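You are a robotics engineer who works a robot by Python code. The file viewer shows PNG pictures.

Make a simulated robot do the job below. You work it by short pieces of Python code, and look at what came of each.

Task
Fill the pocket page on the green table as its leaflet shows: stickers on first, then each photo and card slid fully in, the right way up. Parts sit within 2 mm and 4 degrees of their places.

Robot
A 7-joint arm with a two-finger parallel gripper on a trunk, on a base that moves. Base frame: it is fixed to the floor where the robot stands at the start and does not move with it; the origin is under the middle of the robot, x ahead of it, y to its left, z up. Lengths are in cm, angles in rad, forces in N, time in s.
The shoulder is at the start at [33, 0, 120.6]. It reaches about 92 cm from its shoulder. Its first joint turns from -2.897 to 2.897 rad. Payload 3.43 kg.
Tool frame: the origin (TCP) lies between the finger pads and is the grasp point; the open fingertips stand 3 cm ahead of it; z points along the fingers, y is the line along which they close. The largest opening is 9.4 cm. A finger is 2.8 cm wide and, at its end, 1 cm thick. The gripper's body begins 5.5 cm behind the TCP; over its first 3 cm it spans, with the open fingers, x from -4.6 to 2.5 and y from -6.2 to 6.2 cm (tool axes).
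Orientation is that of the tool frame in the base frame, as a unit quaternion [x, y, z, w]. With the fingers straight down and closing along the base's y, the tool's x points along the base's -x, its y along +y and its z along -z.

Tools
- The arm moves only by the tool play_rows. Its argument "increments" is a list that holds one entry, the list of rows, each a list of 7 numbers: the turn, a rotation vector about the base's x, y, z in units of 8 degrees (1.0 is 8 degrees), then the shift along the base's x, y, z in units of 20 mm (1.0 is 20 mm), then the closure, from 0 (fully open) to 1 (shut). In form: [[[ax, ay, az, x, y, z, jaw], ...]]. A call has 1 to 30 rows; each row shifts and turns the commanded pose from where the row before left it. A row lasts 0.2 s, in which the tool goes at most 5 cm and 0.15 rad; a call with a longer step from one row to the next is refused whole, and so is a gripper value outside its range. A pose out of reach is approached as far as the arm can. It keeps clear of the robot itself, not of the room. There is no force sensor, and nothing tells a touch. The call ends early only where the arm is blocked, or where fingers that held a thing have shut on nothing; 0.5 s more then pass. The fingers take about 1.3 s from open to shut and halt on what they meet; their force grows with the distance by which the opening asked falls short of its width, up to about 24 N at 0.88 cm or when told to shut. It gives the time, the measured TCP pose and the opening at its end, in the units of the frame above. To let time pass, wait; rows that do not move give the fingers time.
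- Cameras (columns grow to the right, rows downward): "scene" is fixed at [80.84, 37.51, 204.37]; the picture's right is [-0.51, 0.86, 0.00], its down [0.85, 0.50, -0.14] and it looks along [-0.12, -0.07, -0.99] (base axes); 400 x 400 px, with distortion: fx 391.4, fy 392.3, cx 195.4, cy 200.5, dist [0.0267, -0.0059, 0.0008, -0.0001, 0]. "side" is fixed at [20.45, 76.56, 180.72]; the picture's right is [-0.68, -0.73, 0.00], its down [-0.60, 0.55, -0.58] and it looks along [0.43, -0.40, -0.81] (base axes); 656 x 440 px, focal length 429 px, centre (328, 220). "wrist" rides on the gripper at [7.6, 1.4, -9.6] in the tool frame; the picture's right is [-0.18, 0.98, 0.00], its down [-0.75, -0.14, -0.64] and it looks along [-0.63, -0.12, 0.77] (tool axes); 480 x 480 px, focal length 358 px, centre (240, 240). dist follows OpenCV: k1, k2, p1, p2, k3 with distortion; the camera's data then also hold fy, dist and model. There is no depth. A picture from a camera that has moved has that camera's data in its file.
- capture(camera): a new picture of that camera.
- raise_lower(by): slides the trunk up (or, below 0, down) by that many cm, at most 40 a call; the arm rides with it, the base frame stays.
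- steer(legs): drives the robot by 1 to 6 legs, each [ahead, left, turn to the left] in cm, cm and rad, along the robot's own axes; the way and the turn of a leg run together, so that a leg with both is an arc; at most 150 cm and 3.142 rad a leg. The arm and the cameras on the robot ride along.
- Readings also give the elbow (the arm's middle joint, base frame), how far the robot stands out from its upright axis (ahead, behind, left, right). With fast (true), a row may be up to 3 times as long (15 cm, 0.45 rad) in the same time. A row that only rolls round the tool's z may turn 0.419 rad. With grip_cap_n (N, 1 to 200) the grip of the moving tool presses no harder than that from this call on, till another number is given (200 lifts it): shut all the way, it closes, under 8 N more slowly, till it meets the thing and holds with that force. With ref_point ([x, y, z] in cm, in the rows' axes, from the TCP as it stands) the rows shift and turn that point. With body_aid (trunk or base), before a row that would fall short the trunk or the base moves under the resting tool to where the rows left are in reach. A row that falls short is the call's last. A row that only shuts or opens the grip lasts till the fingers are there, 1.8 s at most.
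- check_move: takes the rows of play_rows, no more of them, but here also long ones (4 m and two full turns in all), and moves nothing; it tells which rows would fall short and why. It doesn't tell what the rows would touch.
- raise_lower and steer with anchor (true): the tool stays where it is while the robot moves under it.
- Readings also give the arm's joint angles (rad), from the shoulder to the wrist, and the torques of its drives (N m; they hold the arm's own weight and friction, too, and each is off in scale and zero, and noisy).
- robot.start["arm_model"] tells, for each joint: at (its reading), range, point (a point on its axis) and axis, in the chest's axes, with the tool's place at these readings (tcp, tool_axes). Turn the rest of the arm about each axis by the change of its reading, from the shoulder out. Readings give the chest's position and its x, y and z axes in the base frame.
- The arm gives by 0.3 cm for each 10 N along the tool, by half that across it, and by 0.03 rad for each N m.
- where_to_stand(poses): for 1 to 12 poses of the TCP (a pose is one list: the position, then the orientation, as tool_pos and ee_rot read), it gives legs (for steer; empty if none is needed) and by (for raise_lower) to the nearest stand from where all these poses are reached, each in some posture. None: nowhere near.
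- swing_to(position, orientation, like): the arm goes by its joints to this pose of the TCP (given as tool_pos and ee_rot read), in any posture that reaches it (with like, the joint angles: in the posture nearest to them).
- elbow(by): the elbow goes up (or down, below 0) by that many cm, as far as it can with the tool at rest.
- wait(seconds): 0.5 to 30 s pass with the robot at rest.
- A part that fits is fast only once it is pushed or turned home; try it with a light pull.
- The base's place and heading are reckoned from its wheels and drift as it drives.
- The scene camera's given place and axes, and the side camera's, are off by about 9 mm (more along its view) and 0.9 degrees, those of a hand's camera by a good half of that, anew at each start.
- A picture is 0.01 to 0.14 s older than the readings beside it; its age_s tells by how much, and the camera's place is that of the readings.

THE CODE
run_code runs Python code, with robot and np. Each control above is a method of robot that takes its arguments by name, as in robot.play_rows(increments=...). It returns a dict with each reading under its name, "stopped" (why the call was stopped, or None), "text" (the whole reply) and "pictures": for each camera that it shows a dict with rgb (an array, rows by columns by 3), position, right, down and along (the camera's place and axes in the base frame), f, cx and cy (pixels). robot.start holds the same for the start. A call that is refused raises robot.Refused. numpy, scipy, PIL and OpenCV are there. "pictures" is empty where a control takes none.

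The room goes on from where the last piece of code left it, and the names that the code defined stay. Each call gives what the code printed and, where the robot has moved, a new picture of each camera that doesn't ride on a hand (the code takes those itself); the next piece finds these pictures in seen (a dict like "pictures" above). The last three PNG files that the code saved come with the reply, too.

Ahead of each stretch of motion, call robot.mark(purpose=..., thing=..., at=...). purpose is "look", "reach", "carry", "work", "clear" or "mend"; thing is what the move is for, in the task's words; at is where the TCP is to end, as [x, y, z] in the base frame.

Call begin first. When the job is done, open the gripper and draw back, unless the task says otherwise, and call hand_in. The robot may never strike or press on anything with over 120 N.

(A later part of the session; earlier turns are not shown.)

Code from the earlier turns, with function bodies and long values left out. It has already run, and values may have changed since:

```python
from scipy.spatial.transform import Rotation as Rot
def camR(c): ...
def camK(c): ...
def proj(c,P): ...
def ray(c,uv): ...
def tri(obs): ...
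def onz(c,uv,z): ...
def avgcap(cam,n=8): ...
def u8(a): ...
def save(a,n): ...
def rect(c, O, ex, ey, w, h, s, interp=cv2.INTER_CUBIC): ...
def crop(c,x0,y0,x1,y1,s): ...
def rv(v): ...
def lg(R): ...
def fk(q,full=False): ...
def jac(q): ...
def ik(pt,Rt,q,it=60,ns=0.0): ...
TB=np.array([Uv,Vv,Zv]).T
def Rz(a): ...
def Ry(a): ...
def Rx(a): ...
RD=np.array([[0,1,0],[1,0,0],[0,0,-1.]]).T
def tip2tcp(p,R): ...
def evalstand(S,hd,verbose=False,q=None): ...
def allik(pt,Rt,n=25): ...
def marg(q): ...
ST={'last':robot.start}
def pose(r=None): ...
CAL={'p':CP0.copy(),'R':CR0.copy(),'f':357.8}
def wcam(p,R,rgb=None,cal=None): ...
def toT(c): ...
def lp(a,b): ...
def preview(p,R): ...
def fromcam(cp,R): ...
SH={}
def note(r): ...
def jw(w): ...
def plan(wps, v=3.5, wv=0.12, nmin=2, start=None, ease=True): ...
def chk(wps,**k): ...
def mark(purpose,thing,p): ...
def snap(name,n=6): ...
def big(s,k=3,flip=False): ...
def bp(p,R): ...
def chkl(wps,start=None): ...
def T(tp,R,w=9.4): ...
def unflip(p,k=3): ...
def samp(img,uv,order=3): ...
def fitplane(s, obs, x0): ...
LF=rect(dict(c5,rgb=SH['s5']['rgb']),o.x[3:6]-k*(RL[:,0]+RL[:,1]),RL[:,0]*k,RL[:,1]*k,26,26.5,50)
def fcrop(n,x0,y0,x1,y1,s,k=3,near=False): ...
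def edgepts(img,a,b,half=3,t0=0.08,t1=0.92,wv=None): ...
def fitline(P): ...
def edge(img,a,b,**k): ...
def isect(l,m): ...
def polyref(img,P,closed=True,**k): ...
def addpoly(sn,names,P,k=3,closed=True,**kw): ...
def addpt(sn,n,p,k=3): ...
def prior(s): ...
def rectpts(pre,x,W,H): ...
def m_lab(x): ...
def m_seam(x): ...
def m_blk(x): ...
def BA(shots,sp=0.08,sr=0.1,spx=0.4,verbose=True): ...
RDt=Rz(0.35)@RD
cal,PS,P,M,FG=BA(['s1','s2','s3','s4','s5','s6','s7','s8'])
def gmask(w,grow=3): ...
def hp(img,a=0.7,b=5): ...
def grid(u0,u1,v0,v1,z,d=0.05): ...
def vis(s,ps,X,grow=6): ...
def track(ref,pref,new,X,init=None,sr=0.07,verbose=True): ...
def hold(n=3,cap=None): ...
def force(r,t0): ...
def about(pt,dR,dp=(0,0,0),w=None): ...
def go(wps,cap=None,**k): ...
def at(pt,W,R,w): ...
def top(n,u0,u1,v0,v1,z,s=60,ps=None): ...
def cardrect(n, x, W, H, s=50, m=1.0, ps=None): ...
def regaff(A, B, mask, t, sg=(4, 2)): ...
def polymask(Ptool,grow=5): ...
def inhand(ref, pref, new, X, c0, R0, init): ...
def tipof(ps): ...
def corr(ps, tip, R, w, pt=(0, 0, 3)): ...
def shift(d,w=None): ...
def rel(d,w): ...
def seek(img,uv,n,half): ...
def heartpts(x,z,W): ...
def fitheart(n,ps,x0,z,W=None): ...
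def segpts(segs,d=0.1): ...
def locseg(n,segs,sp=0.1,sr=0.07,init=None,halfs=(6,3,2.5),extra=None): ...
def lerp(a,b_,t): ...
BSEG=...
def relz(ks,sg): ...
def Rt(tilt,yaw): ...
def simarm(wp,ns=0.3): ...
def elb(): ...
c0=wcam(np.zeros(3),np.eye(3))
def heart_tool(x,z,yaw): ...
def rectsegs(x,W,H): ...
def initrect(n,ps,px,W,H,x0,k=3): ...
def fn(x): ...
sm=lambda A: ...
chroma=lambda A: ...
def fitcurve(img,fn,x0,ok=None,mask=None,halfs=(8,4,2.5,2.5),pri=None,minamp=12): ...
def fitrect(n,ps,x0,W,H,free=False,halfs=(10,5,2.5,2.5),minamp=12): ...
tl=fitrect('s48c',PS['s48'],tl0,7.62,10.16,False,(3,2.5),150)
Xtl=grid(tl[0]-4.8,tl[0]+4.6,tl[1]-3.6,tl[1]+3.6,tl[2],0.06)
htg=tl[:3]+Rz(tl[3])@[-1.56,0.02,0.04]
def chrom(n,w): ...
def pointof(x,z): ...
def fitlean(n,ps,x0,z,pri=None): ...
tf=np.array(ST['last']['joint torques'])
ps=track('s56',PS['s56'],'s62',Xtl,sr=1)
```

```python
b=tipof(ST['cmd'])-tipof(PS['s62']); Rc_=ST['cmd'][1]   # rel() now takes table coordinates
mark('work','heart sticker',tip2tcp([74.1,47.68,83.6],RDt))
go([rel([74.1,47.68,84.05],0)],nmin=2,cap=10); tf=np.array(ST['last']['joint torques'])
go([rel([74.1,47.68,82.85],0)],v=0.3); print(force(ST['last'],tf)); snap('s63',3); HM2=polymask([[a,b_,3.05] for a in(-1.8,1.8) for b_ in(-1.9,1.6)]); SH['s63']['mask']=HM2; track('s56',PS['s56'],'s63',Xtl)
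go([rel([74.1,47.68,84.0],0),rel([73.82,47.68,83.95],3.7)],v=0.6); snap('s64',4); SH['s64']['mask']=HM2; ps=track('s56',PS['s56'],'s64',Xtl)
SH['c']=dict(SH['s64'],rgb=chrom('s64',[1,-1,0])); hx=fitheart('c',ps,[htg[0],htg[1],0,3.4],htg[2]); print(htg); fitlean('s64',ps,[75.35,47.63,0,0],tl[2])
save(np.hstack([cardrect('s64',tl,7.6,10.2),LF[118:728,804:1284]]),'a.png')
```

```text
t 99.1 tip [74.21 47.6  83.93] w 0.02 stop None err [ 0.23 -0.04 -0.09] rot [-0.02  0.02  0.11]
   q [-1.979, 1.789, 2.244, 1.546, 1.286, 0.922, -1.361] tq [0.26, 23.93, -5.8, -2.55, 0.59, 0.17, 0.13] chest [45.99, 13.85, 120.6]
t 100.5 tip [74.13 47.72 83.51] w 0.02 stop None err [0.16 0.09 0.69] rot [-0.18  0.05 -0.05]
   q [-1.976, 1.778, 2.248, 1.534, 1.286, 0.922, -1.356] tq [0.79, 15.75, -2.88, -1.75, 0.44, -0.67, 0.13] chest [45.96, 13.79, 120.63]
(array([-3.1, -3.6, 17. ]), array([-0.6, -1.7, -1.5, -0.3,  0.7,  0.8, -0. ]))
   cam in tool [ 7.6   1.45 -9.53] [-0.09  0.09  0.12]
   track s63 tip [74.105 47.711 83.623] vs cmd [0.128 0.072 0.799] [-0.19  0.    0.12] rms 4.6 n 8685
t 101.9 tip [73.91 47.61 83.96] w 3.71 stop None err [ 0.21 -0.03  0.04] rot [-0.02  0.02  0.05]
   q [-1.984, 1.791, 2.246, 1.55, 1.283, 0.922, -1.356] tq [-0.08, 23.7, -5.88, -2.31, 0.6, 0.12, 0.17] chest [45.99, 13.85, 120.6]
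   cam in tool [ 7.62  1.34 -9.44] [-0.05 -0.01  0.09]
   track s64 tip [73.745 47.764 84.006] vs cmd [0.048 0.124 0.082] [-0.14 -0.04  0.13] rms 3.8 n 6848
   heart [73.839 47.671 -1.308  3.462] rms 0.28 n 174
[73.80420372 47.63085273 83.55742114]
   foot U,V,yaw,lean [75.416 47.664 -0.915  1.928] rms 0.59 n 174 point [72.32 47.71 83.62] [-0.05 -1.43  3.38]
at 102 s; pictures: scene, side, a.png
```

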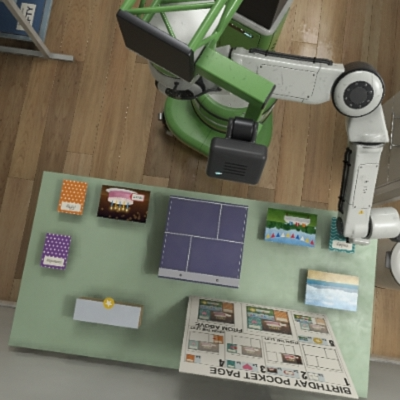

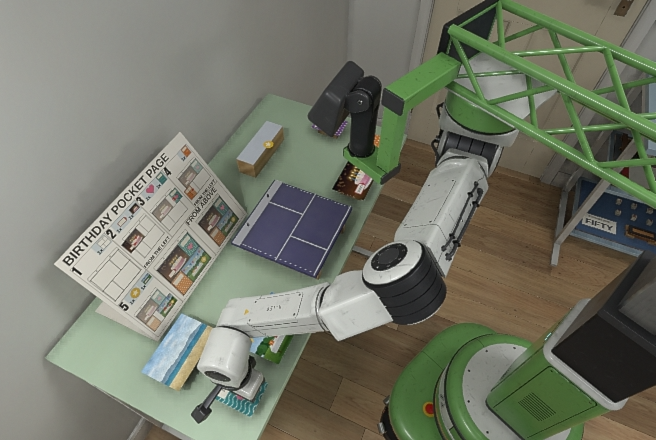

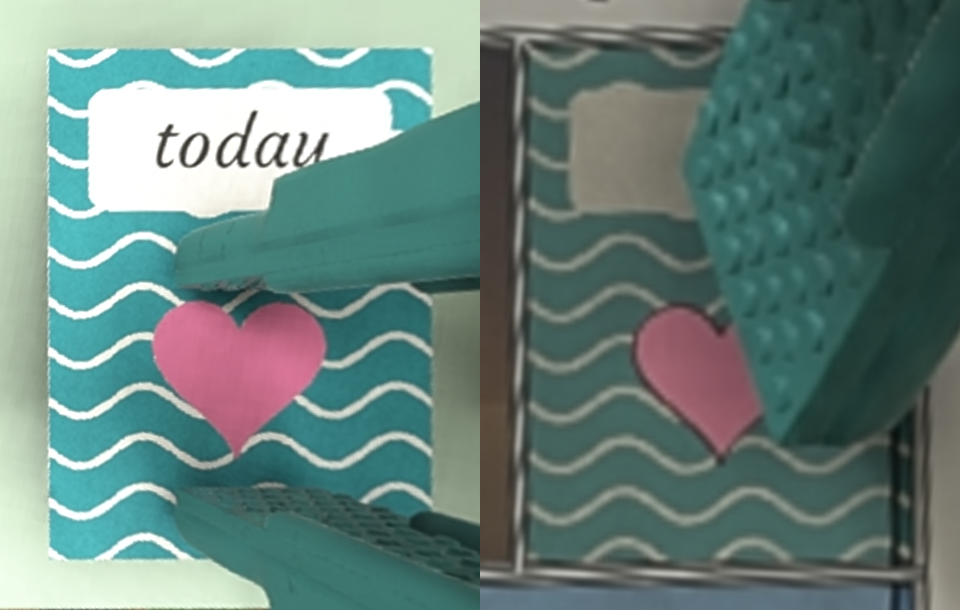

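```python
b=tipof(ST['cmd'])-tipof(PS['s64']); tf=np.array(ST['last']['joint torques'])
go([rel([73.8,47.68,83.54],3.6)],nmin=2); print(force(ST['last'],tf)); snap('s65',3); SH['s65']['mask']=HM2; track('s64',PS['s64'],'s65',Xtl)
r=go([rel([73.8,47.68,83.54],2.85)],nmin=1,cap=3); snap('s66',3); SH['s66']['mask']=HM2
ps=track('s64',PS['s64'],'s66',Xtl,sr=2); SH['c']=dict(SH['s66'],rgb=chrom('s66',[1,-1,0])); hx=fitheart('c',ps,[htg[0],htg[1],0,3.4],htg[2])
if r['gripper_width']>2.98:
    try: go([rel([73.8,47.68,83.8],2.85)],nmin=2)
    except RuntimeError: pass
    snap('s67',3); SH['s67']['mask']=HM2
    ps=track('s64',PS['s64'],'s67',Xtl,sr=2); SH['c']=dict(SH['s67'],rgb=chrom('s67',[1,-1,0])); hx=fitheart('c',ps,[htg[0],htg[1],0,3.4],htg[2])
    save(np.hstack([fcrop('s66',0,480,1200,1440,2),fcrop('s67',0,480,1200,1440,2)]),'a.png')
```

```text
t 102.6 tip [73.77 47.65 83.42] w 3.69 stop None err [ 0.02  0.1  -0.04] rot [-0.12 -0.04  0.05]
   q [-1.983, 1.784, 2.251, 1.548, 1.286, 0.916, -1.358] tq [0.17, 22.28, -5.59, -1.8, 0.59, -0.07, 0.12] chest [45.98, 13.83, 120.61]
(array([-0.8, -0.3,  2.7]), array([-0.3, -0.3, -0.3,  1. ,  0.9,  0.2, -1. ]))
   cam in tool [ 7.37  1.44 -9.68] [ 0.02 -0.11  0.15]
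   track s65 tip [73.787 47.638 83.622] vs cmd [0.035 0.082 0.165] [-0.24 -0.08  0.13] rms 2.4 n 7847
t 103.6 tip [73.83 47.7  83.51] w 2.80 stop None err [0.07 0.16 0.05] rot [-0.43  0.02 -0.21]
   q [-1.983, 1.782, 2.248, 1.543, 1.283, 0.918, -1.353] tq [0.28, 22.26, -5.22, -2.09, 0.48, 0.06, 0.16] chest [45.99, 13.84, 120.6]
   cam in tool [ 7.43  1.42 -9.75] [-0.22  0.14  0.02]
   track s66 tip [73.971 47.626 83.627] vs cmd [0.218 0.071 0.169] [-0.38 -0.16 -0.48] rms 2.9 n 7462
   heart [73.837 47.672 -1.244  3.458] rms 0.22 n 120
at 104 s; pictures: scene, side
```

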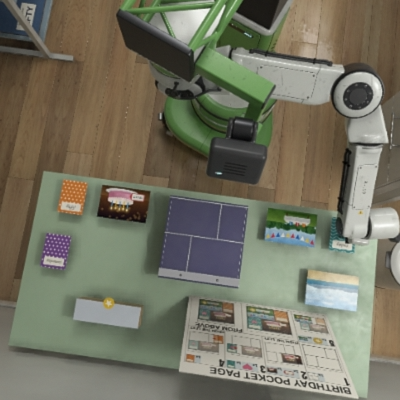

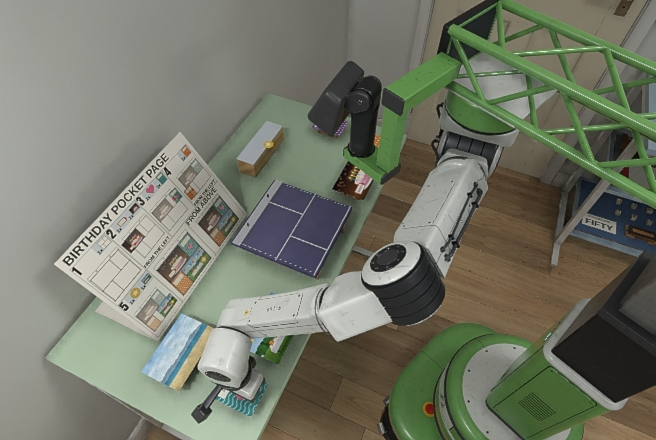

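```python
def starpts(x,R=1.6):
    a=np.linspace(0,2*np.pi,121)[:-1]; A=np.c_[R*np.cos(a),R*np.sin(a),0*a]; B=np.c_[R*np.cos(a+.01),R*np.sin(a+.01),0*a]
    V=np.array([[(x[0] if i%2==0 else x[1])*np.cos(i*np.pi/5),(x[0] if i%2==0 else x[1])*np.sin(i*np.pi/5),0] for i in range(10)])
    A2,B2=segpts([(V[i],V[(i+1)%10]) for i in range(10)],0.05); return np.vstack([A,A2]),np.vstack([B,B2])
c=wcam(*PS['s8'])
def fn(x):
    A,B=starpts(x[3:5],x[5]); f=lambda Q:proj(c,np.array([x[0],x[1],85.92])+Q@Rz(x[2]).T); return f(A[:200]),f(B[:200])
def starpts(x,R=1.6):
    a=np.linspace(0,2*np.pi,121)[:-1]; A=np.c_[R*np.cos(a),R*np.sin(a),0*a]; B=np.c_[R*np.cos(a+.01),R*np.sin(a+.01),0*a]
    V=np.array([[(x[0] if i%2==0 else x[1])*np.cos(i*np.pi/5),(x[0] if i%2==0 else x[1])*np.sin(i*np.pi/5),0] for i in range(10)]); t=np.linspace(0.25,0.75,10)[:,None]
    return np.vstack([A]+[lerp(V[i],V[(i+1)%10],t) for i in range(10)]),np.vstack([B]+[lerp(V[i],V[(i+1)%10],t+.01) for i in range(10)])
def fn(x):
    A,B=starpts(x[3:5],x[5]); f=lambda Q:proj(c,np.array([x[0],x[1],85.92])+Q@Rz(x[2]).T); return f(A),f(B)
sx,e,k=fitcurve(chrom('s8',[1,0,-1]),fn,[105.23,-19.3,0,1.12,0.47,1.6]); print(sx,e,k)
def fn(x):
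    A,B=starpts(sx[3:5],sx[5]); f=lambda Q:(x[:2]-(Q@Rz(x[2]).T)[:,[1,0]]*x[3])/2.5; return f(A),f(B)
sl,e,k=fitcurve(np.dstack([sm(LF)@np.array([1,0,-1],np.float32)]*3),fn,[1065,1062,0,50.6],halfs=(4,2.5,2.5)); print(sl,e,k)
OFF=np.array([0.15,-0.05,-0.05]); WP=3.8; NE=[0,-WP/2,3.1]
wp=[shift([0,0,1.5],3.8),at(NE,[76,38,90.5],Rt(8,0.3),WP),at(NE,[92,-4,90.5],Rt(45,0.3),WP),at(NE,[99,-16,88],Rt(59,0.3),WP),at(NE,[103.2,-19.3,85.4],Rt(63,0.3),WP)]
simarm(wp); r=chk(wp,v=4)
```

```text
[105.22762641 -19.29205119   0.36439745   1.24987299   0.50847202   1.58400099] 0.1117197694957637 220
[1064.82964796 1063.07446904   -0.20285408   49.53430313] 0.5644723595030408 220
   sim [-2.16  1.51  1.84  1.58  1.64  1.3  -1.41] 0.0 elbow [ 44.  32. 117.] wrist [ 74.  47. 108.] J5end [ 75.  41. 108.]
   sim [-2.25  1.54  1.73  1.96  1.68  1.29 -1.7 ] 0.0 elbow [ 41.  32. 119.] wrist [ 74.  38. 114.] J5end [ 74.  32. 114.]
   sim [-1.72  0.9   1.96  2.5   2.86  1.55 -2.65] 4.83 elbow [58. 22. 96.] wrist [ 77.  -4. 108.] J5end [ 72.  -7. 105.]
   sim [-1.28  1.05  2.09  2.26  2.86  1.5  -3.  ] 17.32 elbow [ 70.  17. 100.] wrist [ 80. -15. 101.] J5end [ 74. -16.  97.]
   sim [-1.16  0.99  2.06  2.08  2.86  1.41 -3.  ] 20.43 elbow [72. 14. 99.] wrist [ 83. -18.  97.] J5end [ 77. -19.  94.]
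25 rows: would fall short: row 17, 18, 19, 20, 21, 22, 23, 24, 25 (row 17: joint 4, 5 at its end (1 is at the shoulder); short by 1.1 cm and 0.017 rad; another posture of the arm reaches the last pose; with body_aid the robot looks for a place from which the rows are in reach)
at 104 s; pictures: scene, side
```

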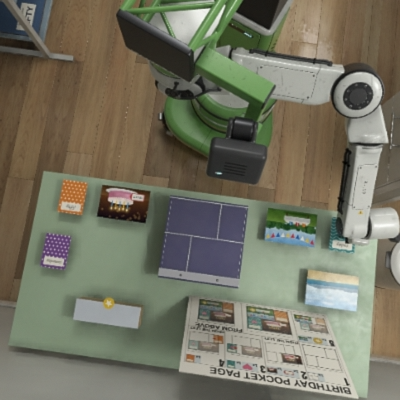

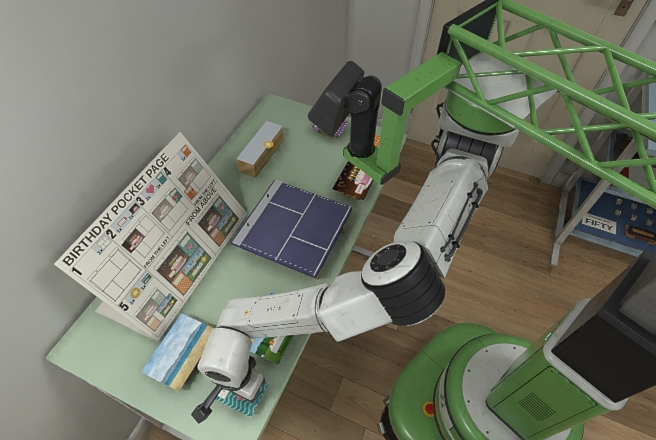

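```python
for t1,v1,t2,v2 in((38,44,48,22),(45,40,52,20),(50,38,55,18)):
    wp=[shift([0,0,1.2],3.8),at(NE,[75,v1,88.5],Rt(t1,0.3),WP),at(NE,[81,v2,90.5],Rt(t2,0.3),WP),at(NE,[95,-8,90.5],Rt(56,0.3),WP),at(NE,[100,-16.5,87.6],Rt(61,0.3),WP),at(NE,[103.2,-19.3,85.4],Rt(63,0.3),WP)]
    simarm(wp); r=chk(wp,v=4)
    if 'every row' in r['text']: break
```

```text
sim [-2.15  1.51  1.85  1.58  1.65  1.3  -1.41] 0.0 elbow [ 44.  32. 117.] wrist [ 74.  47. 108.] J5end [ 75.  41. 108.]
   sim [-2.53  1.28  1.65  1.91  1.71  0.95 -1.3 ] 0.0 elbow [ 32.  27. 110.] wrist [ 62.  44. 108.] J5end [ 63.  38. 109.]
   sim [-2.65  0.93  1.87  2.5   2.38  1.1  -1.82] 0.0 elbow [32. 20. 98.] wrist [ 65.  22. 108.] J5end [ 64.  16. 107.]
   sim [-1.69  0.71  2.03  2.46  2.86  1.49 -2.58] 16.94 elbow [57. 16. 91.] wrist [ 77.  -8. 105.] J5end [ 71. -12. 102.]
   sim [-1.26  1.03  2.1   2.23  2.86  1.48 -3.  ] 19.04 elbow [ 70.  17. 100.] wrist [ 80. -16. 100.] J5end [ 75. -16.  96.]
   sim [-1.16  0.99  2.06  2.08  2.86  1.41 -3.  ] 20.43 elbow [72. 14. 99.] wrist [ 83. -18.  97.] J5end [ 77. -19.  94.]
30 rows: would fall short: row 18, 19, 20, 21, 22, 23, 24, 25, 26, 27, 28, 29, 30 (row 18: joint 4, 5 at its end (1 is at the shoulder); short by 2.0 cm and 0.0 rad; another posture of the arm reaches the last pose; with body_aid the robot looks for a place from which the rows are in reach)
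   sim [-2.15  1.51  1.85  1.58  1.65  1.3  -1.41] 0.0 elbow [ 44.  32. 117.] wrist [ 74.  47. 108.] J5end [ 75.  41. 108.]
   sim [-2.64  1.22  1.71  2.06  1.78  0.84 -1.34] 0.0 elbow [ 29.  24. 108.] wrist [ 60.  40. 107.] J5end [ 61.  34. 108.]
   sim [-2.73  0.89  1.97  2.54  2.47  1.04 -1.81] 0.0 elbow [31. 18. 96.] wrist [ 63.  20. 107.] J5end [ 63.  14. 105.]
   sim [-1.7   0.68  2.02  2.46  2.86  1.5  -2.54] 17.15 elbow [57. 15. 91.] wrist [ 76.  -8. 105.] J5end [ 72. -12. 102.]
   sim [-1.26  1.03  2.1   2.23  2.86  1.48 -3.  ] 19.04 elbow [ 70.  17. 100.] wrist [ 80. -16. 100.] J5end [ 75. -16.  96.]
   sim [-1.16  0.99  2.06  2.08  2.86  1.41 -3.  ] 20.43 elbow [72. 14. 99.] wrist [ 83. -18.  97.] J5end [ 77. -19.  94.]
30 rows: would fall short: row 21 (row 21: the arm would meet the robot's body; short by 3.5 cm and 0.0 rad; another posture of the arm reaches the last pose; with body_aid the robot looks for a place from which the rows are in reach)
   sim [-2.15  1.51  1.85  1.58  1.65  1.3  -1.41] 0.0 elbow [ 44.  32. 117.] wrist [ 74.  47. 108.] J5end [ 75.  41. 108.]
   sim [-2.71  1.19  1.75  2.12  1.8   0.77 -1.33] 0.0 elbow [ 27.  23. 106.] wrist [ 58.  38. 105.] J5end [ 59.  32. 106.]
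   sim [-2.78  0.87  2.07  2.57  2.57  0.99 -1.83] 0.43 elbow [30. 16. 95.] wrist [ 63.  18. 105.] J5end [ 62.  12. 104.]
   sim [-1.71  0.65  2.01  2.46  2.86  1.5  -2.52] 17.31 elbow [56. 15. 90.] wrist [ 76.  -8. 105.] J5end [ 72. -12. 102.]
   sim [-1.26  1.03  2.1   2.23  2.86  1.48 -3.  ] 19.04 elbow [ 70.  17. 100.] wrist [ 80. -16. 100.] J5end [ 75. -16.  96.]
   sim [-1.16  0.99  2.06  2.08  2.86  1.41 -3.  ] 20.43 elbow [72. 14. 99.] wrist [ 83. -18.  97.] J5end [ 77. -19.  94.]
30 rows: every row is in reach
at 104 s; pictures: scene, side
```

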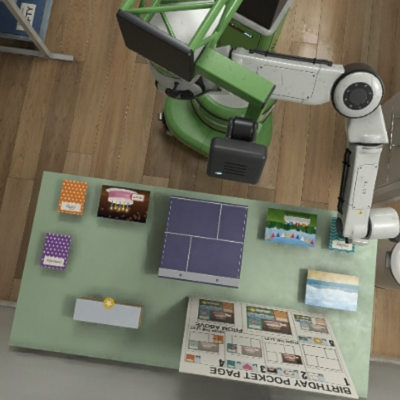

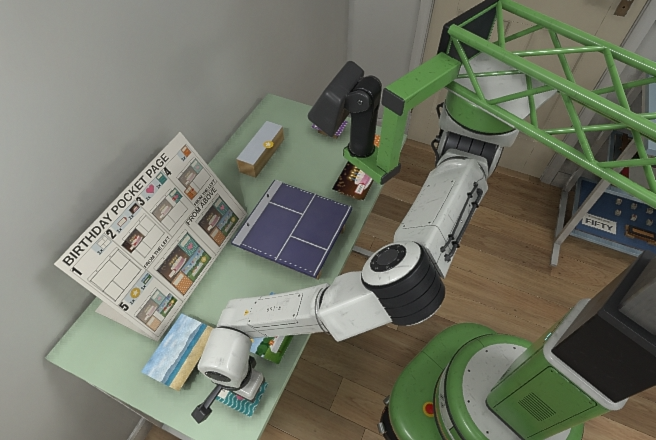

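```python
def toC(p,R):
    r=ST['last']; C=np.array(r['chest axes']).T; return C.T@(TB@p-np.array(r['chest position'])),C.T@TB@R
def fkT(q):
    r=ST['last']; C=np.array(r['chest axes']).T; ch=np.array(r['chest position']); p,R,ps,ax=fk(q,True)
    return (C@p+ch)@TB,TB.T@C@R,(ps@C.T+ch)@TB
def showswing(qa,qb,n=11):
    for s in np.linspace(0,1,n):
        p,R,ps=fkT(lerp(qa,qb,s)); print('  %.1f tip'%s,(p+3*R[:,2]).round(0),'cam',(p+R@CAL['p']).round(0),'elbow',ps[3].round(0),'z',R[:,2].round(1))
A=T([75,44,92],Rt(8,0.3),3.8); B=T([96,-15,94],Rt(57,0.3),3.8)
qa,e=ik(*toC(A[0],A[1]),ST['last']['joint angles']); qb,e2=ik(*toC(B[0],B[1]),[-1.2,1.3,1.75,2.1,-0.3,-1.4,0.15]); print(qa.round(2),qb.round(2),e,e2); showswing(qa,qb)
chk([shift([0,0,1.2],3.8),A]);
```

```text
[-2.12  1.96  2.13  1.8   1.23  0.84 -1.42] [-1.2   1.31  1.71  2.34 -0.29 -1.6   0.08] 4.715717728717757e-05 1.5129186567699458e-05
  0.0 tip [75. 44. 92.] cam [ 74.  52. 104.] elbow [ 46.  30. 133.] z [ 0.1  0.  -1. ]
  0.1 tip [86. 34. 91.] cam [ 83.  44. 102.] elbow [ 49.  31. 131.] z [ 0.4 -0.2 -0.9]
  0.2 tip [95. 25. 93.] cam [ 91.  36. 101.] elbow [ 52.  31. 129.] z [ 0.6 -0.3 -0.7]
  0.3 tip [101.  16.  95.] cam [ 96.  28. 101.] elbow [ 56.  31. 126.] z [ 0.7 -0.4 -0.5]
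  0.4 tip [105.   8.  98.] cam [ 98.  21. 102.] elbow [ 59.  30. 124.] z [ 0.8 -0.5 -0.3]
  0.5 tip [107.   2. 100.] cam [100.  15. 102.] elbow [ 62.  29. 122.] z [ 0.9 -0.4 -0.2]
  0.6 tip [108.  -2. 101.] cam [ 99.   9. 102.] elbow [ 65.  28. 119.] z [ 0.9 -0.3 -0.1]
  0.7 tip [107.  -6. 101.] cam [ 97.   4. 102.] elbow [ 68.  26. 117.] z [ 1.  -0.2 -0.1]
  0.8 tip [105. -10.  99.] cam [ 94.  -0. 101.] elbow [ 71.  24. 115.] z [ 1.  -0.1 -0.2]
  0.9 tip [101. -13.  97.] cam [ 90.  -4. 101.] elbow [ 73.  21. 113.] z [ 0.9 -0.1 -0.4]
  1.0 tip [ 96. -15.  94.] cam [ 86.  -7. 102.] elbow [ 75.  18. 110.] z [ 0.8  0.  -0.5]
4 rows: every row is in reach
at 104 s; pictures: scene, side
```

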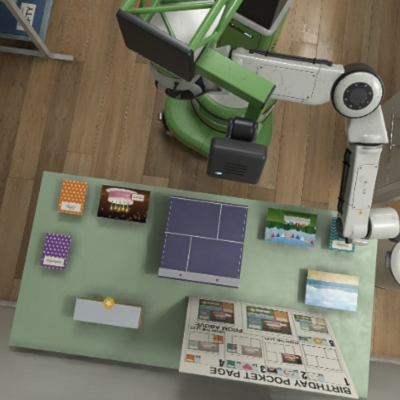

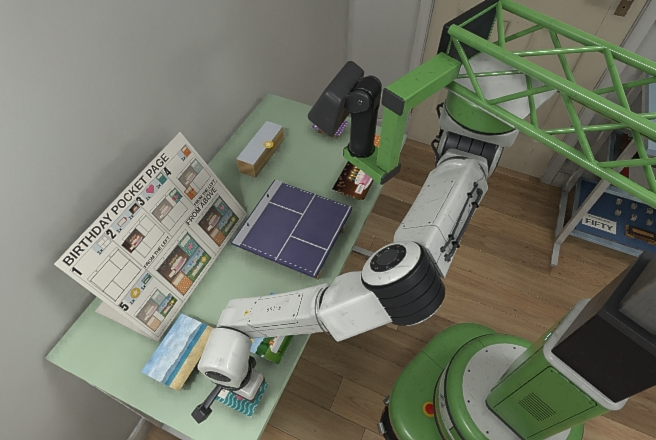

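```python
W1=[shift([0,0,1.2],3.8),at(NE,[75,42,88.5],Rt(46,0.3),WP),at(NE,[81,24,90.5],Rt(50,0.3),WP)]
W2=[at(NE,[95,-8,90.5],Rt(56,0.3),WP),at(NE,[100,-16.5,87.6],Rt(61,0.3),WP),at(NE,[103.2,-19.3,85.4],Rt(63,0.3),WP)]
for ns in(0.0,0.03): simarm(W1+W2,ns)
r=chk(W1+W2,v=4)
```

```text
sim [-1.99  1.81  2.24  1.57  1.28  0.92 -1.36] 0.0 elbow [ 50.  32. 127.] wrist [ 74.  47. 108.] J5end [ 75.  41. 108.]
   sim [-2.48  1.7   2.06  1.99  1.38  0.29 -1.24] 0.0 elbow [ 32.  29. 124.] wrist [ 59.  42. 106.] J5end [ 61.  36. 108.]
   sim [-2.59  1.29  2.03  2.43  2.49  0.7  -2.1 ] 0.0 elbow [ 30.  26. 109.] wrist [ 64.  24. 107.] J5end [ 62.  18. 105.]
   sim [-1.7   0.68  2.02  2.46  2.86  1.5  -2.54] 17.15 elbow [57. 15. 91.] wrist [ 76.  -8. 105.] J5end [ 72. -12. 102.]
   sim [-1.26  1.04  2.1   2.23  2.86  1.48 -3.  ] 19.02 elbow [ 70.  17. 100.] wrist [ 80. -16. 100.] J5end [ 75. -16.  96.]
   sim [-1.16  0.99  2.06  2.08  2.86  1.41 -3.  ] 20.4 elbow [72. 14. 99.] wrist [ 83. -18.  97.] J5end [ 77. -18.  94.]
   sim [-2.05  1.74  2.14  1.57  1.38  1.01 -1.39] 0.0 elbow [ 48.  32. 125.] wrist [ 74.  47. 108.] J5end [ 75.  41. 108.]
   sim [-2.55  1.56  1.94  1.99  1.53  0.46 -1.29] 0.0 elbow [ 30.  28. 119.] wrist [ 59.  42. 106.] J5end [ 60.  36. 108.]
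   sim [-2.61  1.21  1.99  2.44  2.44  0.77 -2.  ] 0.0 elbow [ 30.  24. 106.] wrist [ 64.  24. 107.] J5end [ 62.  18. 105.]
   sim [-1.71  0.64  2.01  2.46  2.86  1.5  -2.5 ] 17.39 elbow [56. 14. 90.] wrist [ 76.  -8. 105.] J5end [ 72. -12. 103.]
   sim [-1.26  1.04  2.1   2.23  2.86  1.48 -3.  ] 19.02 elbow [ 70.  17. 100.] wrist [ 80. -16. 100.] J5end [ 75. -16.  96.]
   sim [-1.16  0.99  2.06  2.08  2.86  1.41 -3.  ] 20.4 elbow [72. 14. 99.] wrist [ 83. -18.  97.] J5end [ 77. -18.  94.]
31 rows: would fall short: row 10, 11, 12, 13, 14, 15, 16 (row 10: joint 4, 5 at its end (1 is at the shoulder); short by 3.9 cm and 0.017 rad; another posture of the arm reaches the last pose; with body_aid the robot looks for a place from which the rows are in reach)
at 104 s; pictures: scene, side
```

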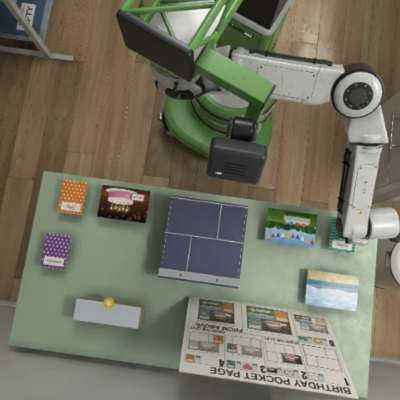

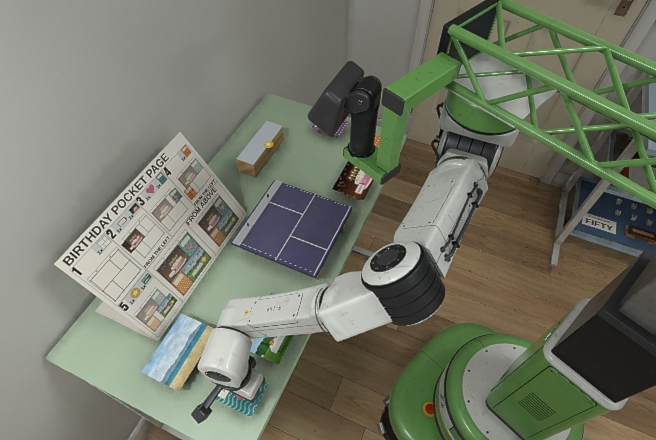

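```python
A=T([73,45,93],Rt(15,0.3),3.8); B=T([81,24,94.5],Rt(45,0.3),3.8)
qa,e=ik(*toC(A[0],A[1]),ST['last']['joint angles']); qb,e2=ik(*toC(B[0],B[1]),[-2.4,1.45,1.85,2.35,-0.9,-0.7,1.0]); print(qa.round(2),qb.round(2),e,e2); showswing(qa,qb)
chk([shift([0,0,1.2],3.8),A]);
keep=(ST['last'],ST['cmd']); ST['last']=dict(ST['last'],**{'joint angles':qb}); ST['cmd']=B; simarm(W2,0.03); ST['last'],ST['cmd']=keep
```

```text
[-2.24  1.96  2.08  1.84  1.21  0.75 -1.34] [-2.4   1.74  1.94  2.15 -1.29 -0.4   1.28] 0.0005368516822849783 2.802966310907674e-05
  0.0 tip [73. 45. 93.] cam [ 71.  53. 105.] elbow [ 41.  30. 133.] z [ 0.3  0.  -1. ]
  0.1 tip [76. 40. 92.] cam [ 72.  49. 103.] elbow [ 41.  30. 132.] z [ 0.4 -0.1 -0.9]
  0.2 tip [79. 36. 93.] cam [ 74.  47. 102.] elbow [ 40.  30. 131.] z [ 0.6 -0.2 -0.8]
  0.3 tip [81. 34. 94.] cam [ 75.  44. 102.] elbow [ 39.  30. 131.] z [ 0.7 -0.3 -0.7]
  0.4 tip [83. 32. 95.] cam [ 75.  42. 102.] elbow [ 39.  30. 130.] z [ 0.8 -0.2 -0.6]
  0.5 tip [84. 31. 96.] cam [ 75.  40. 103.] elbow [ 38.  30. 129.] z [ 0.9 -0.2 -0.5]
  0.6 tip [85. 31. 97.] cam [ 75.  39. 103.] elbow [ 38.  30. 128.] z [ 0.9 -0.1 -0.5]
  0.7 tip [85. 30. 97.] cam [ 74.  37. 104.] elbow [ 37.  30. 128.] z [ 0.9  0.  -0.5]
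  0.8 tip [84. 29. 96.] cam [ 73.  36. 104.] elbow [ 36.  30. 127.] z [ 0.8  0.1 -0.5]
  0.9 tip [83. 27. 95.] cam [ 73.  34. 104.] elbow [ 36.  30. 126.] z [ 0.8  0.1 -0.6]
  1.0 tip [81. 24. 94.] cam [ 73.  32. 104.] elbow [ 35.  30. 126.] z [ 0.7  0.  -0.7]
4 rows: every row is in reach
   sim [-1.57  0.99  1.65  2.37 -0.24 -1.44  0.54] 0.0 elbow [ 63.  22. 100.] wrist [ 76.  -8. 105.] J5end [ 79.  -5. 110.]
   sim [-1.29  0.87  1.62  2.18  0.02 -1.44  0.49] 0.0 elbow [68. 15. 97.] wrist [ 80. -17. 101.] J5end [ 83. -14. 106.]
   sim [-1.18  0.82  1.58  2.04  0.11 -1.36  0.47] 0.0 elbow [70. 12. 95.] wrist [ 83. -19.  98.] J5end [ 85. -16. 103.]
at 104 s; pictures: scene, side
```

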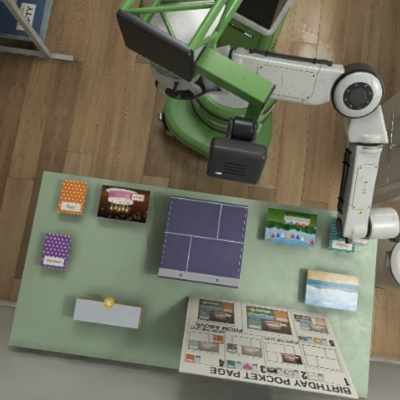

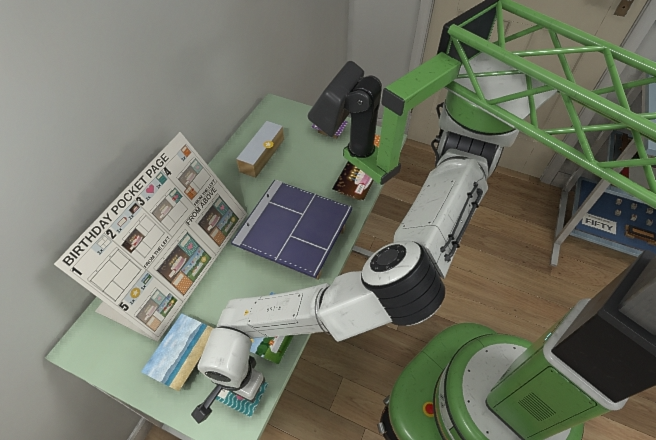

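```python
def swing(wp,like):
    r=robot.swing_to(position=[float(x) for x in TB@wp[0]],orientation=[float(x) for x in Rot.from_matrix(TB@wp[1]).as_quat()],like=[float(x) for x in like])
    ST['cmd']=(np.array(wp[0]),wp[1],ST['cmd'][2]) if not r['stopped'] else pose(r)+(ST['cmd'][2],); return note(r)
B=T([84,20,94.5],Rt(33,0.3),3.8); qb,e2=ik(*toC(B[0],B[1]),[-2.2,1.45,1.75,2.2,-1.1,-0.8,1.1]); print(qb.round(2)); showswing(qa,qb,6)
mark('clear','heart sticker',A[0]); go([shift([0,0,1.2],3.3),A],cap=10)
mark('reach','star sticker',W2[-1][0]); swing(B,qb); print(elb())
W2=[at(NE,[98,-8,91],Rt(38,0.3),WP),at(NE,[102,-17.5,87.2],Rt(48,0.3),WP),at(NE,[103.2,-19.3,85.4],Rt(63,0.3),WP)]
simarm(W2,0.0); chk(W2,v=4);
```

```text
[-2.24  1.6   1.74  2.14 -1.29 -0.87  1.18]
  0.0 tip [73. 45. 93.] cam [ 71.  53. 105.] elbow [ 41.  30. 133.] z [ 0.3  0.  -1. ]
  0.2 tip [83. 36. 95.] cam [ 77.  46. 103.] elbow [ 41.  30. 131.] z [ 0.7 -0.2 -0.7]
  0.4 tip [90. 32. 99.] cam [ 80.  41. 105.] elbow [ 41.  31. 128.] z [ 0.9 -0.1 -0.4]
  0.6 tip [ 92.  31. 100.] cam [ 80.  38. 105.] elbow [ 41.  31. 126.] z [ 0.9  0.1 -0.4]
  0.8 tip [89. 28. 97.] cam [ 79.  33. 105.] elbow [ 41.  32. 123.] z [ 0.8  0.2 -0.6]
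  1.0 tip [84. 20. 95.] cam [ 78.  28. 106.] elbow [ 41.  32. 121.] z [ 0.5  0.  -0.8]
t 104.9 tip [73.16 45.02 93.03] w 3.80 stop None err [0.16 0.   0.03] rot [ 0.23 -0.14  0.17]
   q [-2.26, 1.93, 2.047, 1.852, 1.257, 0.773, -1.367] tq [0.07, 20.46, -7.57, -1.81, 0.56, -0.06, 0.17] chest [45.88, 13.81, 120.56]
t 109.3 tip [84.07 20.04 94.54] w 3.80 stop None err [0.08 0.03 0.04] rot [0.   0.13 0.15]
   q [-2.244, 1.573, 1.724, 2.142, -1.281, -0.897, 1.183] tq [0.22, 16.85, -7.84, 1.05, -0.97, 0.59, 0.11] chest [45.87, 13.81, 120.59]
[ 40.8  31.6 120.4]
   sim [-1.34  1.38  1.61  2.07 -0.78 -1.35  0.39] 0.0 elbow [ 72.  22. 113.] wrist [ 85.  -8. 111.] J5end [ 90.  -6. 114.]
   sim [-1.08  1.27  1.66  1.97 -0.44 -1.39  0.21] 0.0 elbow [ 77.  15. 109.] wrist [ 86. -18. 104.] J5end [ 90. -16. 109.]
   sim [-1.04  1.18  1.79  2.01 -0.03 -1.42  0.06] 0.0 elbow [ 77.  13. 106.] wrist [ 83. -19.  98.] J5end [ 86. -19. 104.]
17 rows: every row is in reach
at 109 s; pictures: scene, side
```

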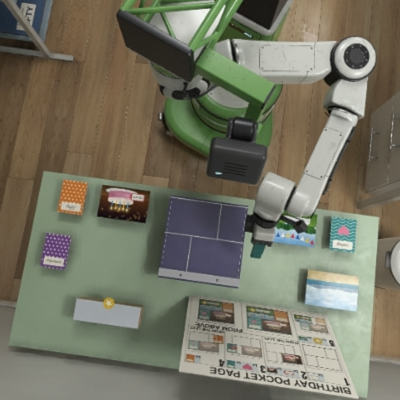

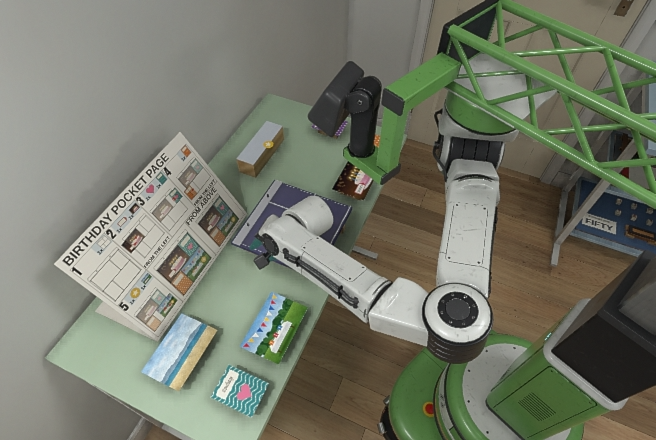

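```python
snap('s68'); save(big(SH['s68'],3,True),'a.png')
go(W2,v=4); print(elb()); snap('s69',4)
BSEG2=[BSEG[0],BSEG[1],(P['blkNR'],lerp(P['blkNR'],P['blkNL'],0.39)),BSEG[4],BSEG[5]]
ps=locseg('s69',BSEG2); print(ps[0]+ps[1]@NE)
SA,SB=starpts(sx[3:5],sx[5])
def fitstar(n,ps,x0,z,pri=None,halfs=(8,4,2.5,2.5),w=(1,0,-1)):
    # x: foot U, foot V, yaw, lean
    c=wcam(*ps)
    def fn(x):
        R=Rz(x[2])@Ry(x[3]); S=Rz(x[4]) if len(x)>4 else np.eye(3); f=lambda Q:proj(c,np.array([x[0],x[1],z])+(Q@S.T-[1.6,0,-0.04])@R.T); return f(SA),f(SB)
    x,e,k=fitcurve(chrom(n,w),fn,x0,None,gmask(SH[n]['r']['gripper_width']+0.1,1),halfs,minamp=30,pri=pri)
    ne=np.array([x[0],x[1],z])+Rz(x[2])@Ry(x[3])@[-3.2,0,0]
    print('   star foot U,V,yaw,lean',x.round(3),'rms %.2f n %d'%(e,k),'near edge',ne.round(2),(ps[1].T@(ne-ps[0])).round(2)); return x
fitstar('s69',ps,[106.83,-19.29,0.3,0],85.88)
save(big(SH['s69'],2,True),'b.png')
```

```text
cam in tool [ 7.5   1.29 -9.53] [-0.11 -0.04  0.12]
t 113.0 tip [103.91 -19.27  87.19] w 3.80 stop None err [ 0.08 -0.02 -0.01] rot [-0.11 -0.18  0.02]
   q [-1.04, 1.194, 1.799, 2.007, -0.033, -1.417, 0.038] tq [-0.77, 17.18, -8.01, 4.74, 0.47, 0.07, 0.14] chest [45.95, 13.79, 120.5]
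[ 77.4  13.  106.2]
   cam in tool [ 7.47  1.38 -9.76] [-0.03  0.12  0.23]
   loc s69 tip [103.855 -19.389  87.008] vs cmd [ 0.031 -0.143 -0.18 ] [-0.05  0.14 -0.02] rms 0.09 n 240
[103.07686916 -19.3940334   85.27204261]
   star foot U,V,yaw,lean [106.852 -19.318   0.06    0.529] rms 0.16 n 220 near edge [103.65 -19.32  85.91] [ 0.07 -1.07  3.32]
at 113 s; pictures: scene, side, a.png, b.png
```

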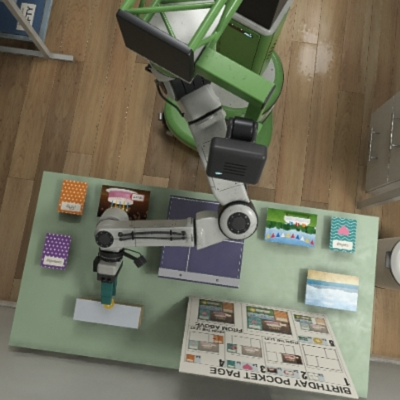

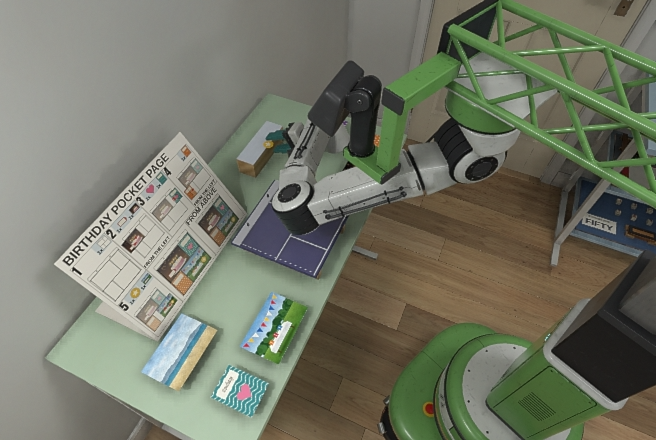

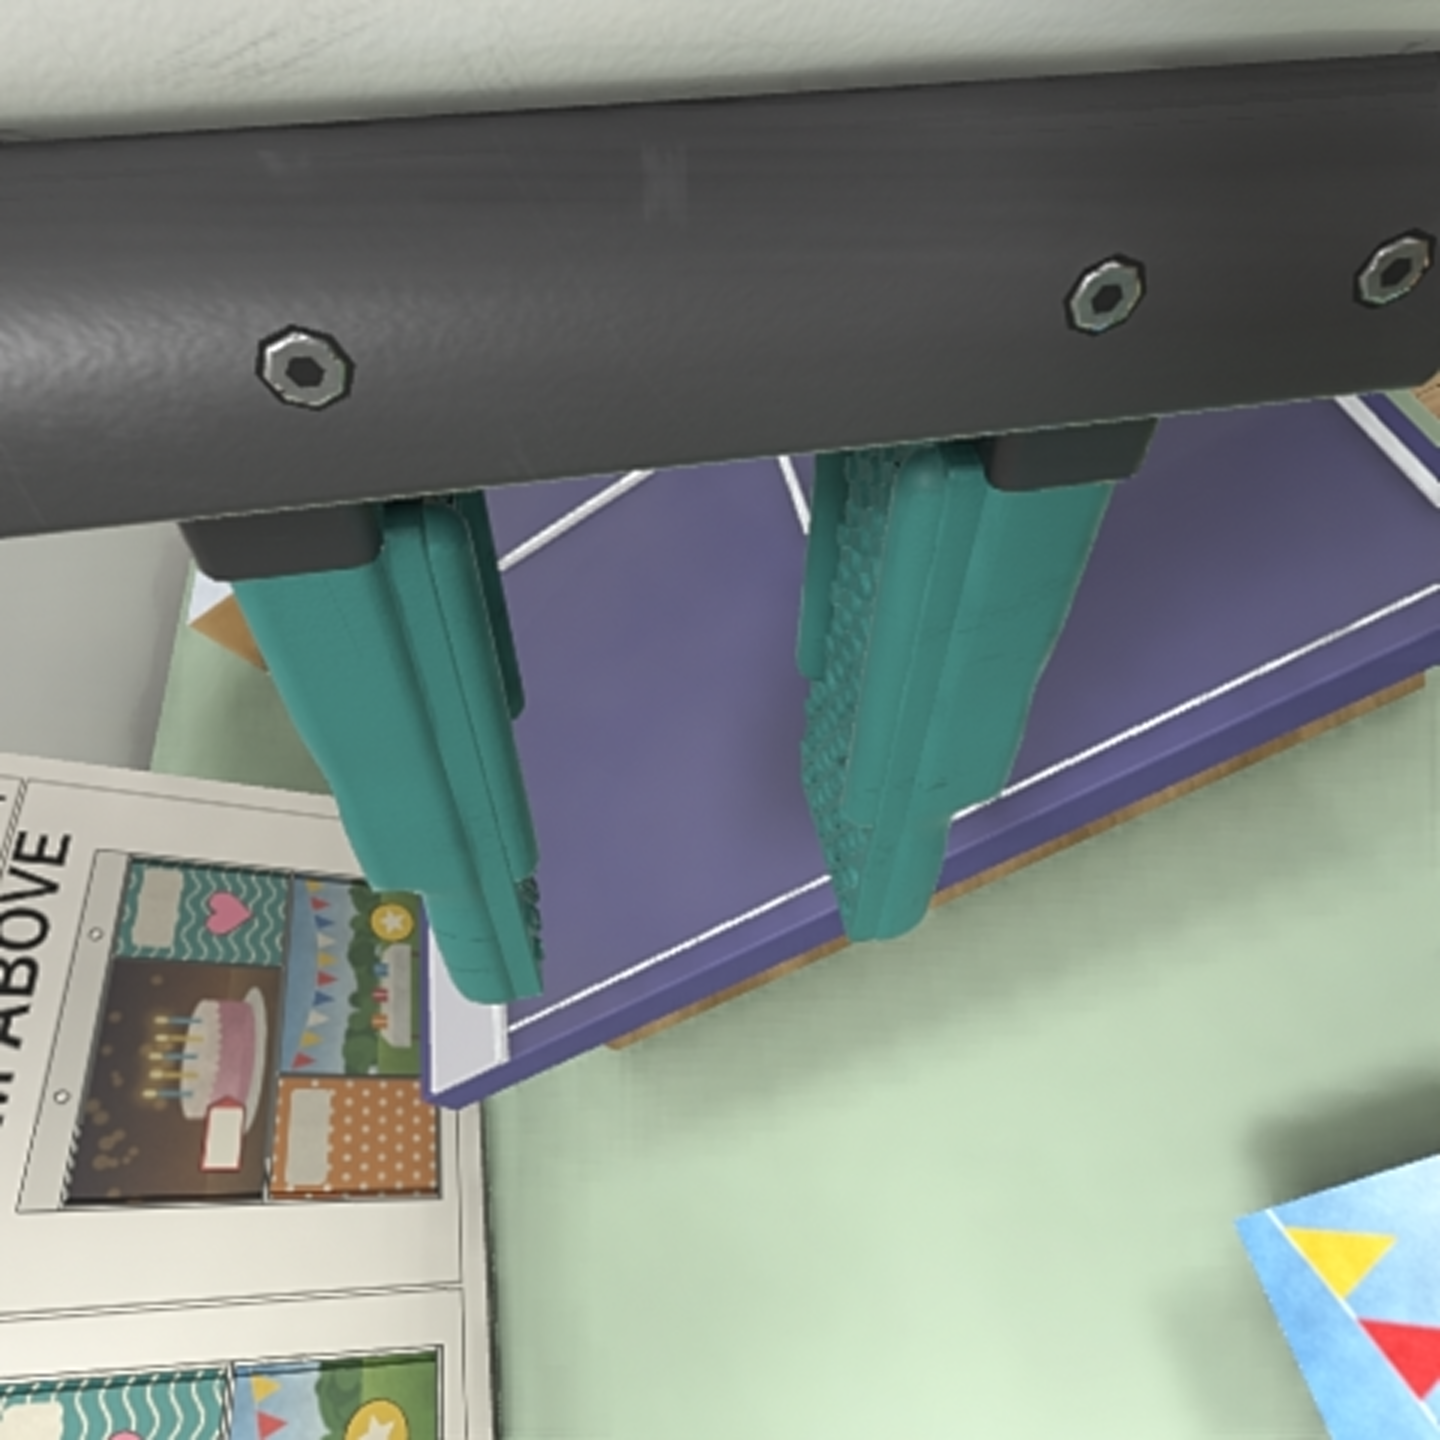

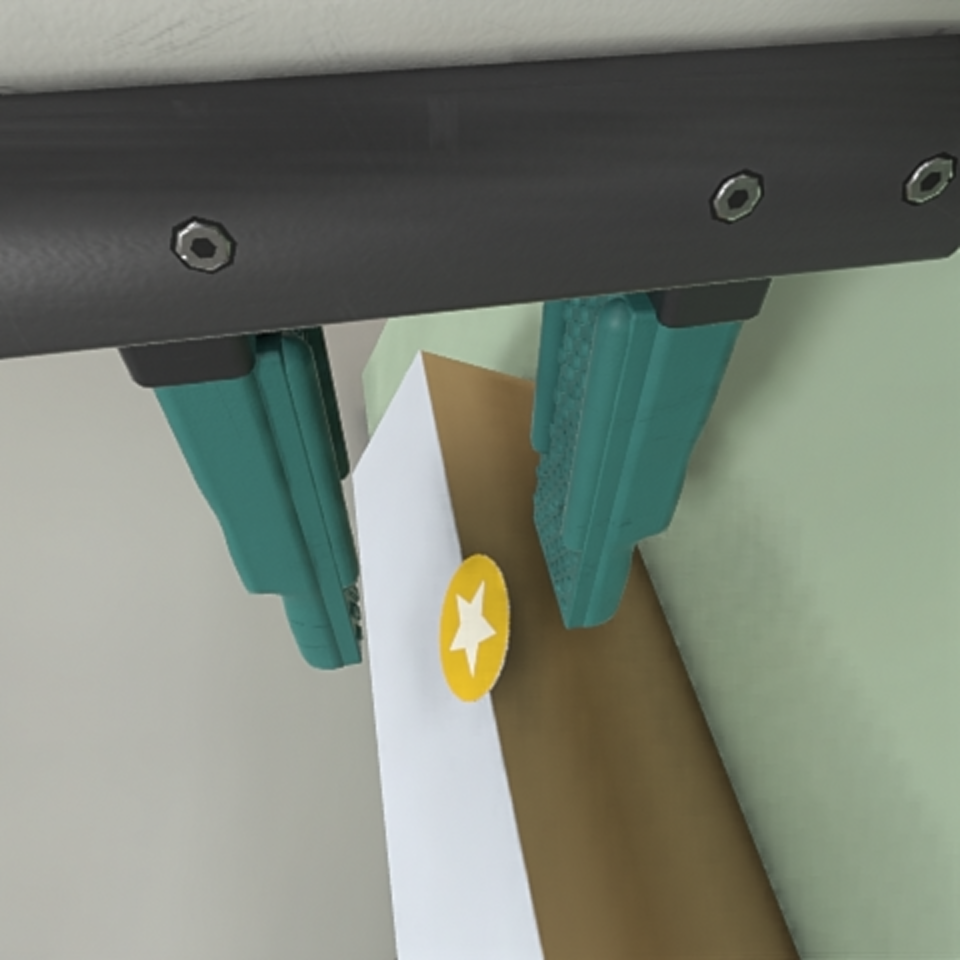

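```python
w1=corr(PS['s69'],[104.40,-19.3,85.38],Rt(63,0.3),WP,NE); mark('reach','star sticker',w1[0])
go([w1],v=0.6); tf=np.array(ST['last']['joint torques'])
mark('work','star sticker',w1[0]); go([shift([0,0,0],2.6)],nmin=3,cap=24,ease=False); print(force(ST['last'],tf))
snap('s70',4); ps=locseg('s70',BSEG2); x=fitstar('s70',ps,[107,-19.29,0.3,7],85.88)
save(fcrop('s70',480,660,960,1140,5),'a.png')
```

```text
t 114.1 tip [105.05 -19.19  87.3 ] w 3.80 stop None err [-0.09 -0.04  0.01] rot [-0.07  0.09  0.02]
   q [-1.033, 1.201, 1.782, 1.97, -0.051, -1.386, 0.049] tq [0.01, 17.55, -8.0, 3.95, 0.3, 0.29, 0.2] chest [45.95, 13.8, 120.5]
t 115.1 tip [105.11 -19.18  87.32] w 2.56 stop None err [-0.03 -0.03  0.03] rot [-0.07  0.09  0.02]
   q [-1.031, 1.201, 1.78, 1.969, -0.052, -1.384, 0.051] tq [-0.34, 17.93, -7.96, 4.52, 0.31, 0.08, 0.2] chest [45.95, 13.8, 120.5]
(array([ 2. , -1. , -1.5]), array([-0.3,  0.4,  0.9,  0.4,  0.5,  0.2, -0. ]))
   cam in tool [ 7.46  1.48 -9.64] [ 0.07 -0.07  0.17]
   loc s70 tip [105.283 -19.357  87.176] vs cmd [ 0.14  -0.203 -0.122] [-0.15  0.15 -0.05] rms 0.10 n 230
   star foot U,V,yaw,lean [107.048 -19.361  -0.802  10.803] rms 0.32 n 189 near edge [103.9  -19.32  86.48] [ 0.05 -1.25  2.09]
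at 115 s; pictures: scene, side, a.png
```

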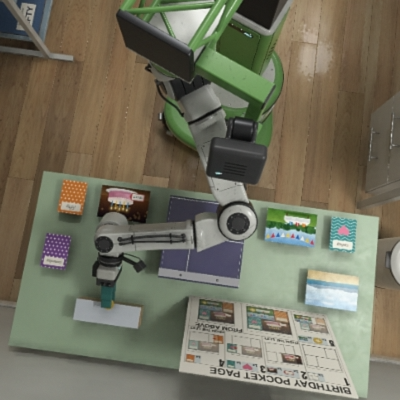

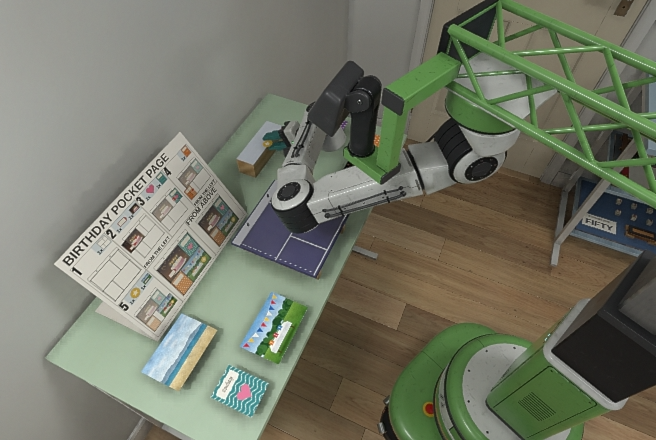

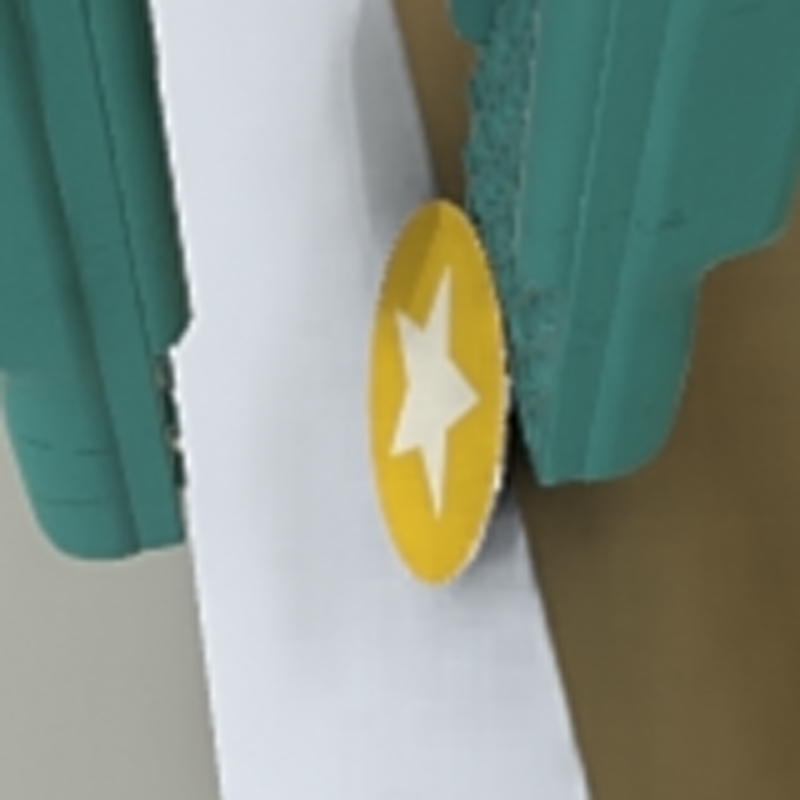

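```python
go([shift([0,0,0],0)],nmin=4,cap=6,ease=False); snap('s71',4)
def disc_tool(x,z): a=np.linspace(0,2*np.pi,200); return np.c_[x+1.6*np.sin(a),np.full(200,0.02),z+1.6+1.6*np.cos(a)]
for x_,z_ in((0.05,2.09),(0.05,2.19),(0.15,2.09)):
    uv=480-proj(c0,disc_tool(x_,z_)); print(x_,z_,uv[uv[:,1].argmax()].round(2))
save(np.hstack([fcrop('s71',480,660,960,1140,5),fcrop('s71',660,945,750,1065,20)]),'a.png')
OFF=np.array([0.08,-0.05,-0.05]); FT=np.array([0.04,0,2.1+3.2])
wp=[at(FT,[106,-17,88.3],Rt(58,0.3),0),at(FT,[98,-5,90.3],Rt(44,0.3),0),at(FT,[83,20,90.0],Rt(30,0.3),0),at(FT,[75.1,27.0,86.5],Rt(25,0.3),0)]
simarm(wp+[T([73,27,84],RD,2)],0.03); r=chk(wp,v=4); chkl(wp+[at(FT,[75.1,27,83.5],Rt(25,0.3),0),T([73,27,83],RD,0)]);
```

```text
t 116.9 tip [105.03 -19.21  87.25] w 0.02 stop None err [-0.1  -0.05 -0.03] rot [-0.1   0.31  0.01]
   q [-1.031, 1.201, 1.78, 1.969, -0.051, -1.386, 0.051] tq [-0.14, 17.41, -8.23, 4.33, 0.37, 0.19, 0.14] chest [45.95, 13.8, 120.5]
   cam in tool [ 7.64  1.48 -9.57] [-0.11 -0.09  0.14]
0.05 2.09 [233.54 341.47]
0.05 2.19 [233.55 342.5 ]
0.15 2.09 [234.05 343.78]
   sim [-1.1   1.24  1.72  2.03 -0.22 -1.39  0.14] 0.0 elbow [ 77.  15. 108.] wrist [ 84. -17. 102.] J5end [ 87. -16. 107.]
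   sim [-1.48  1.4   1.7   2.24 -0.63 -1.3   0.3 ] 0.0 elbow [ 68.  26. 114.] wrist [ 80.  -5. 109.] J5end [ 84.  -3. 113.]
   sim [-2.21  1.75  1.9   2.15 -1.3  -0.71  1.11] 0.0 elbow [ 42.  32. 126.] wrist [ 70.  20. 112.] J5end [ 73.  26. 114.]
   sim [-2.42  1.7   1.99  2.05 -1.49 -0.7   1.56] 0.0 elbow [ 34.  30. 124.] wrist [ 64.  27. 110.] J5end [ 64.  33. 110.]
   sim [-2.14  1.69  2.05  1.86 -1.55 -1.08  1.49] 0.0 elbow [ 44.  32. 123.] wrist [ 73.  27. 107.] J5end [ 74.  33. 107.]
18 rows: every row is in reach
every row is in reach
at 117 s; pictures: scene, side, a.png
```

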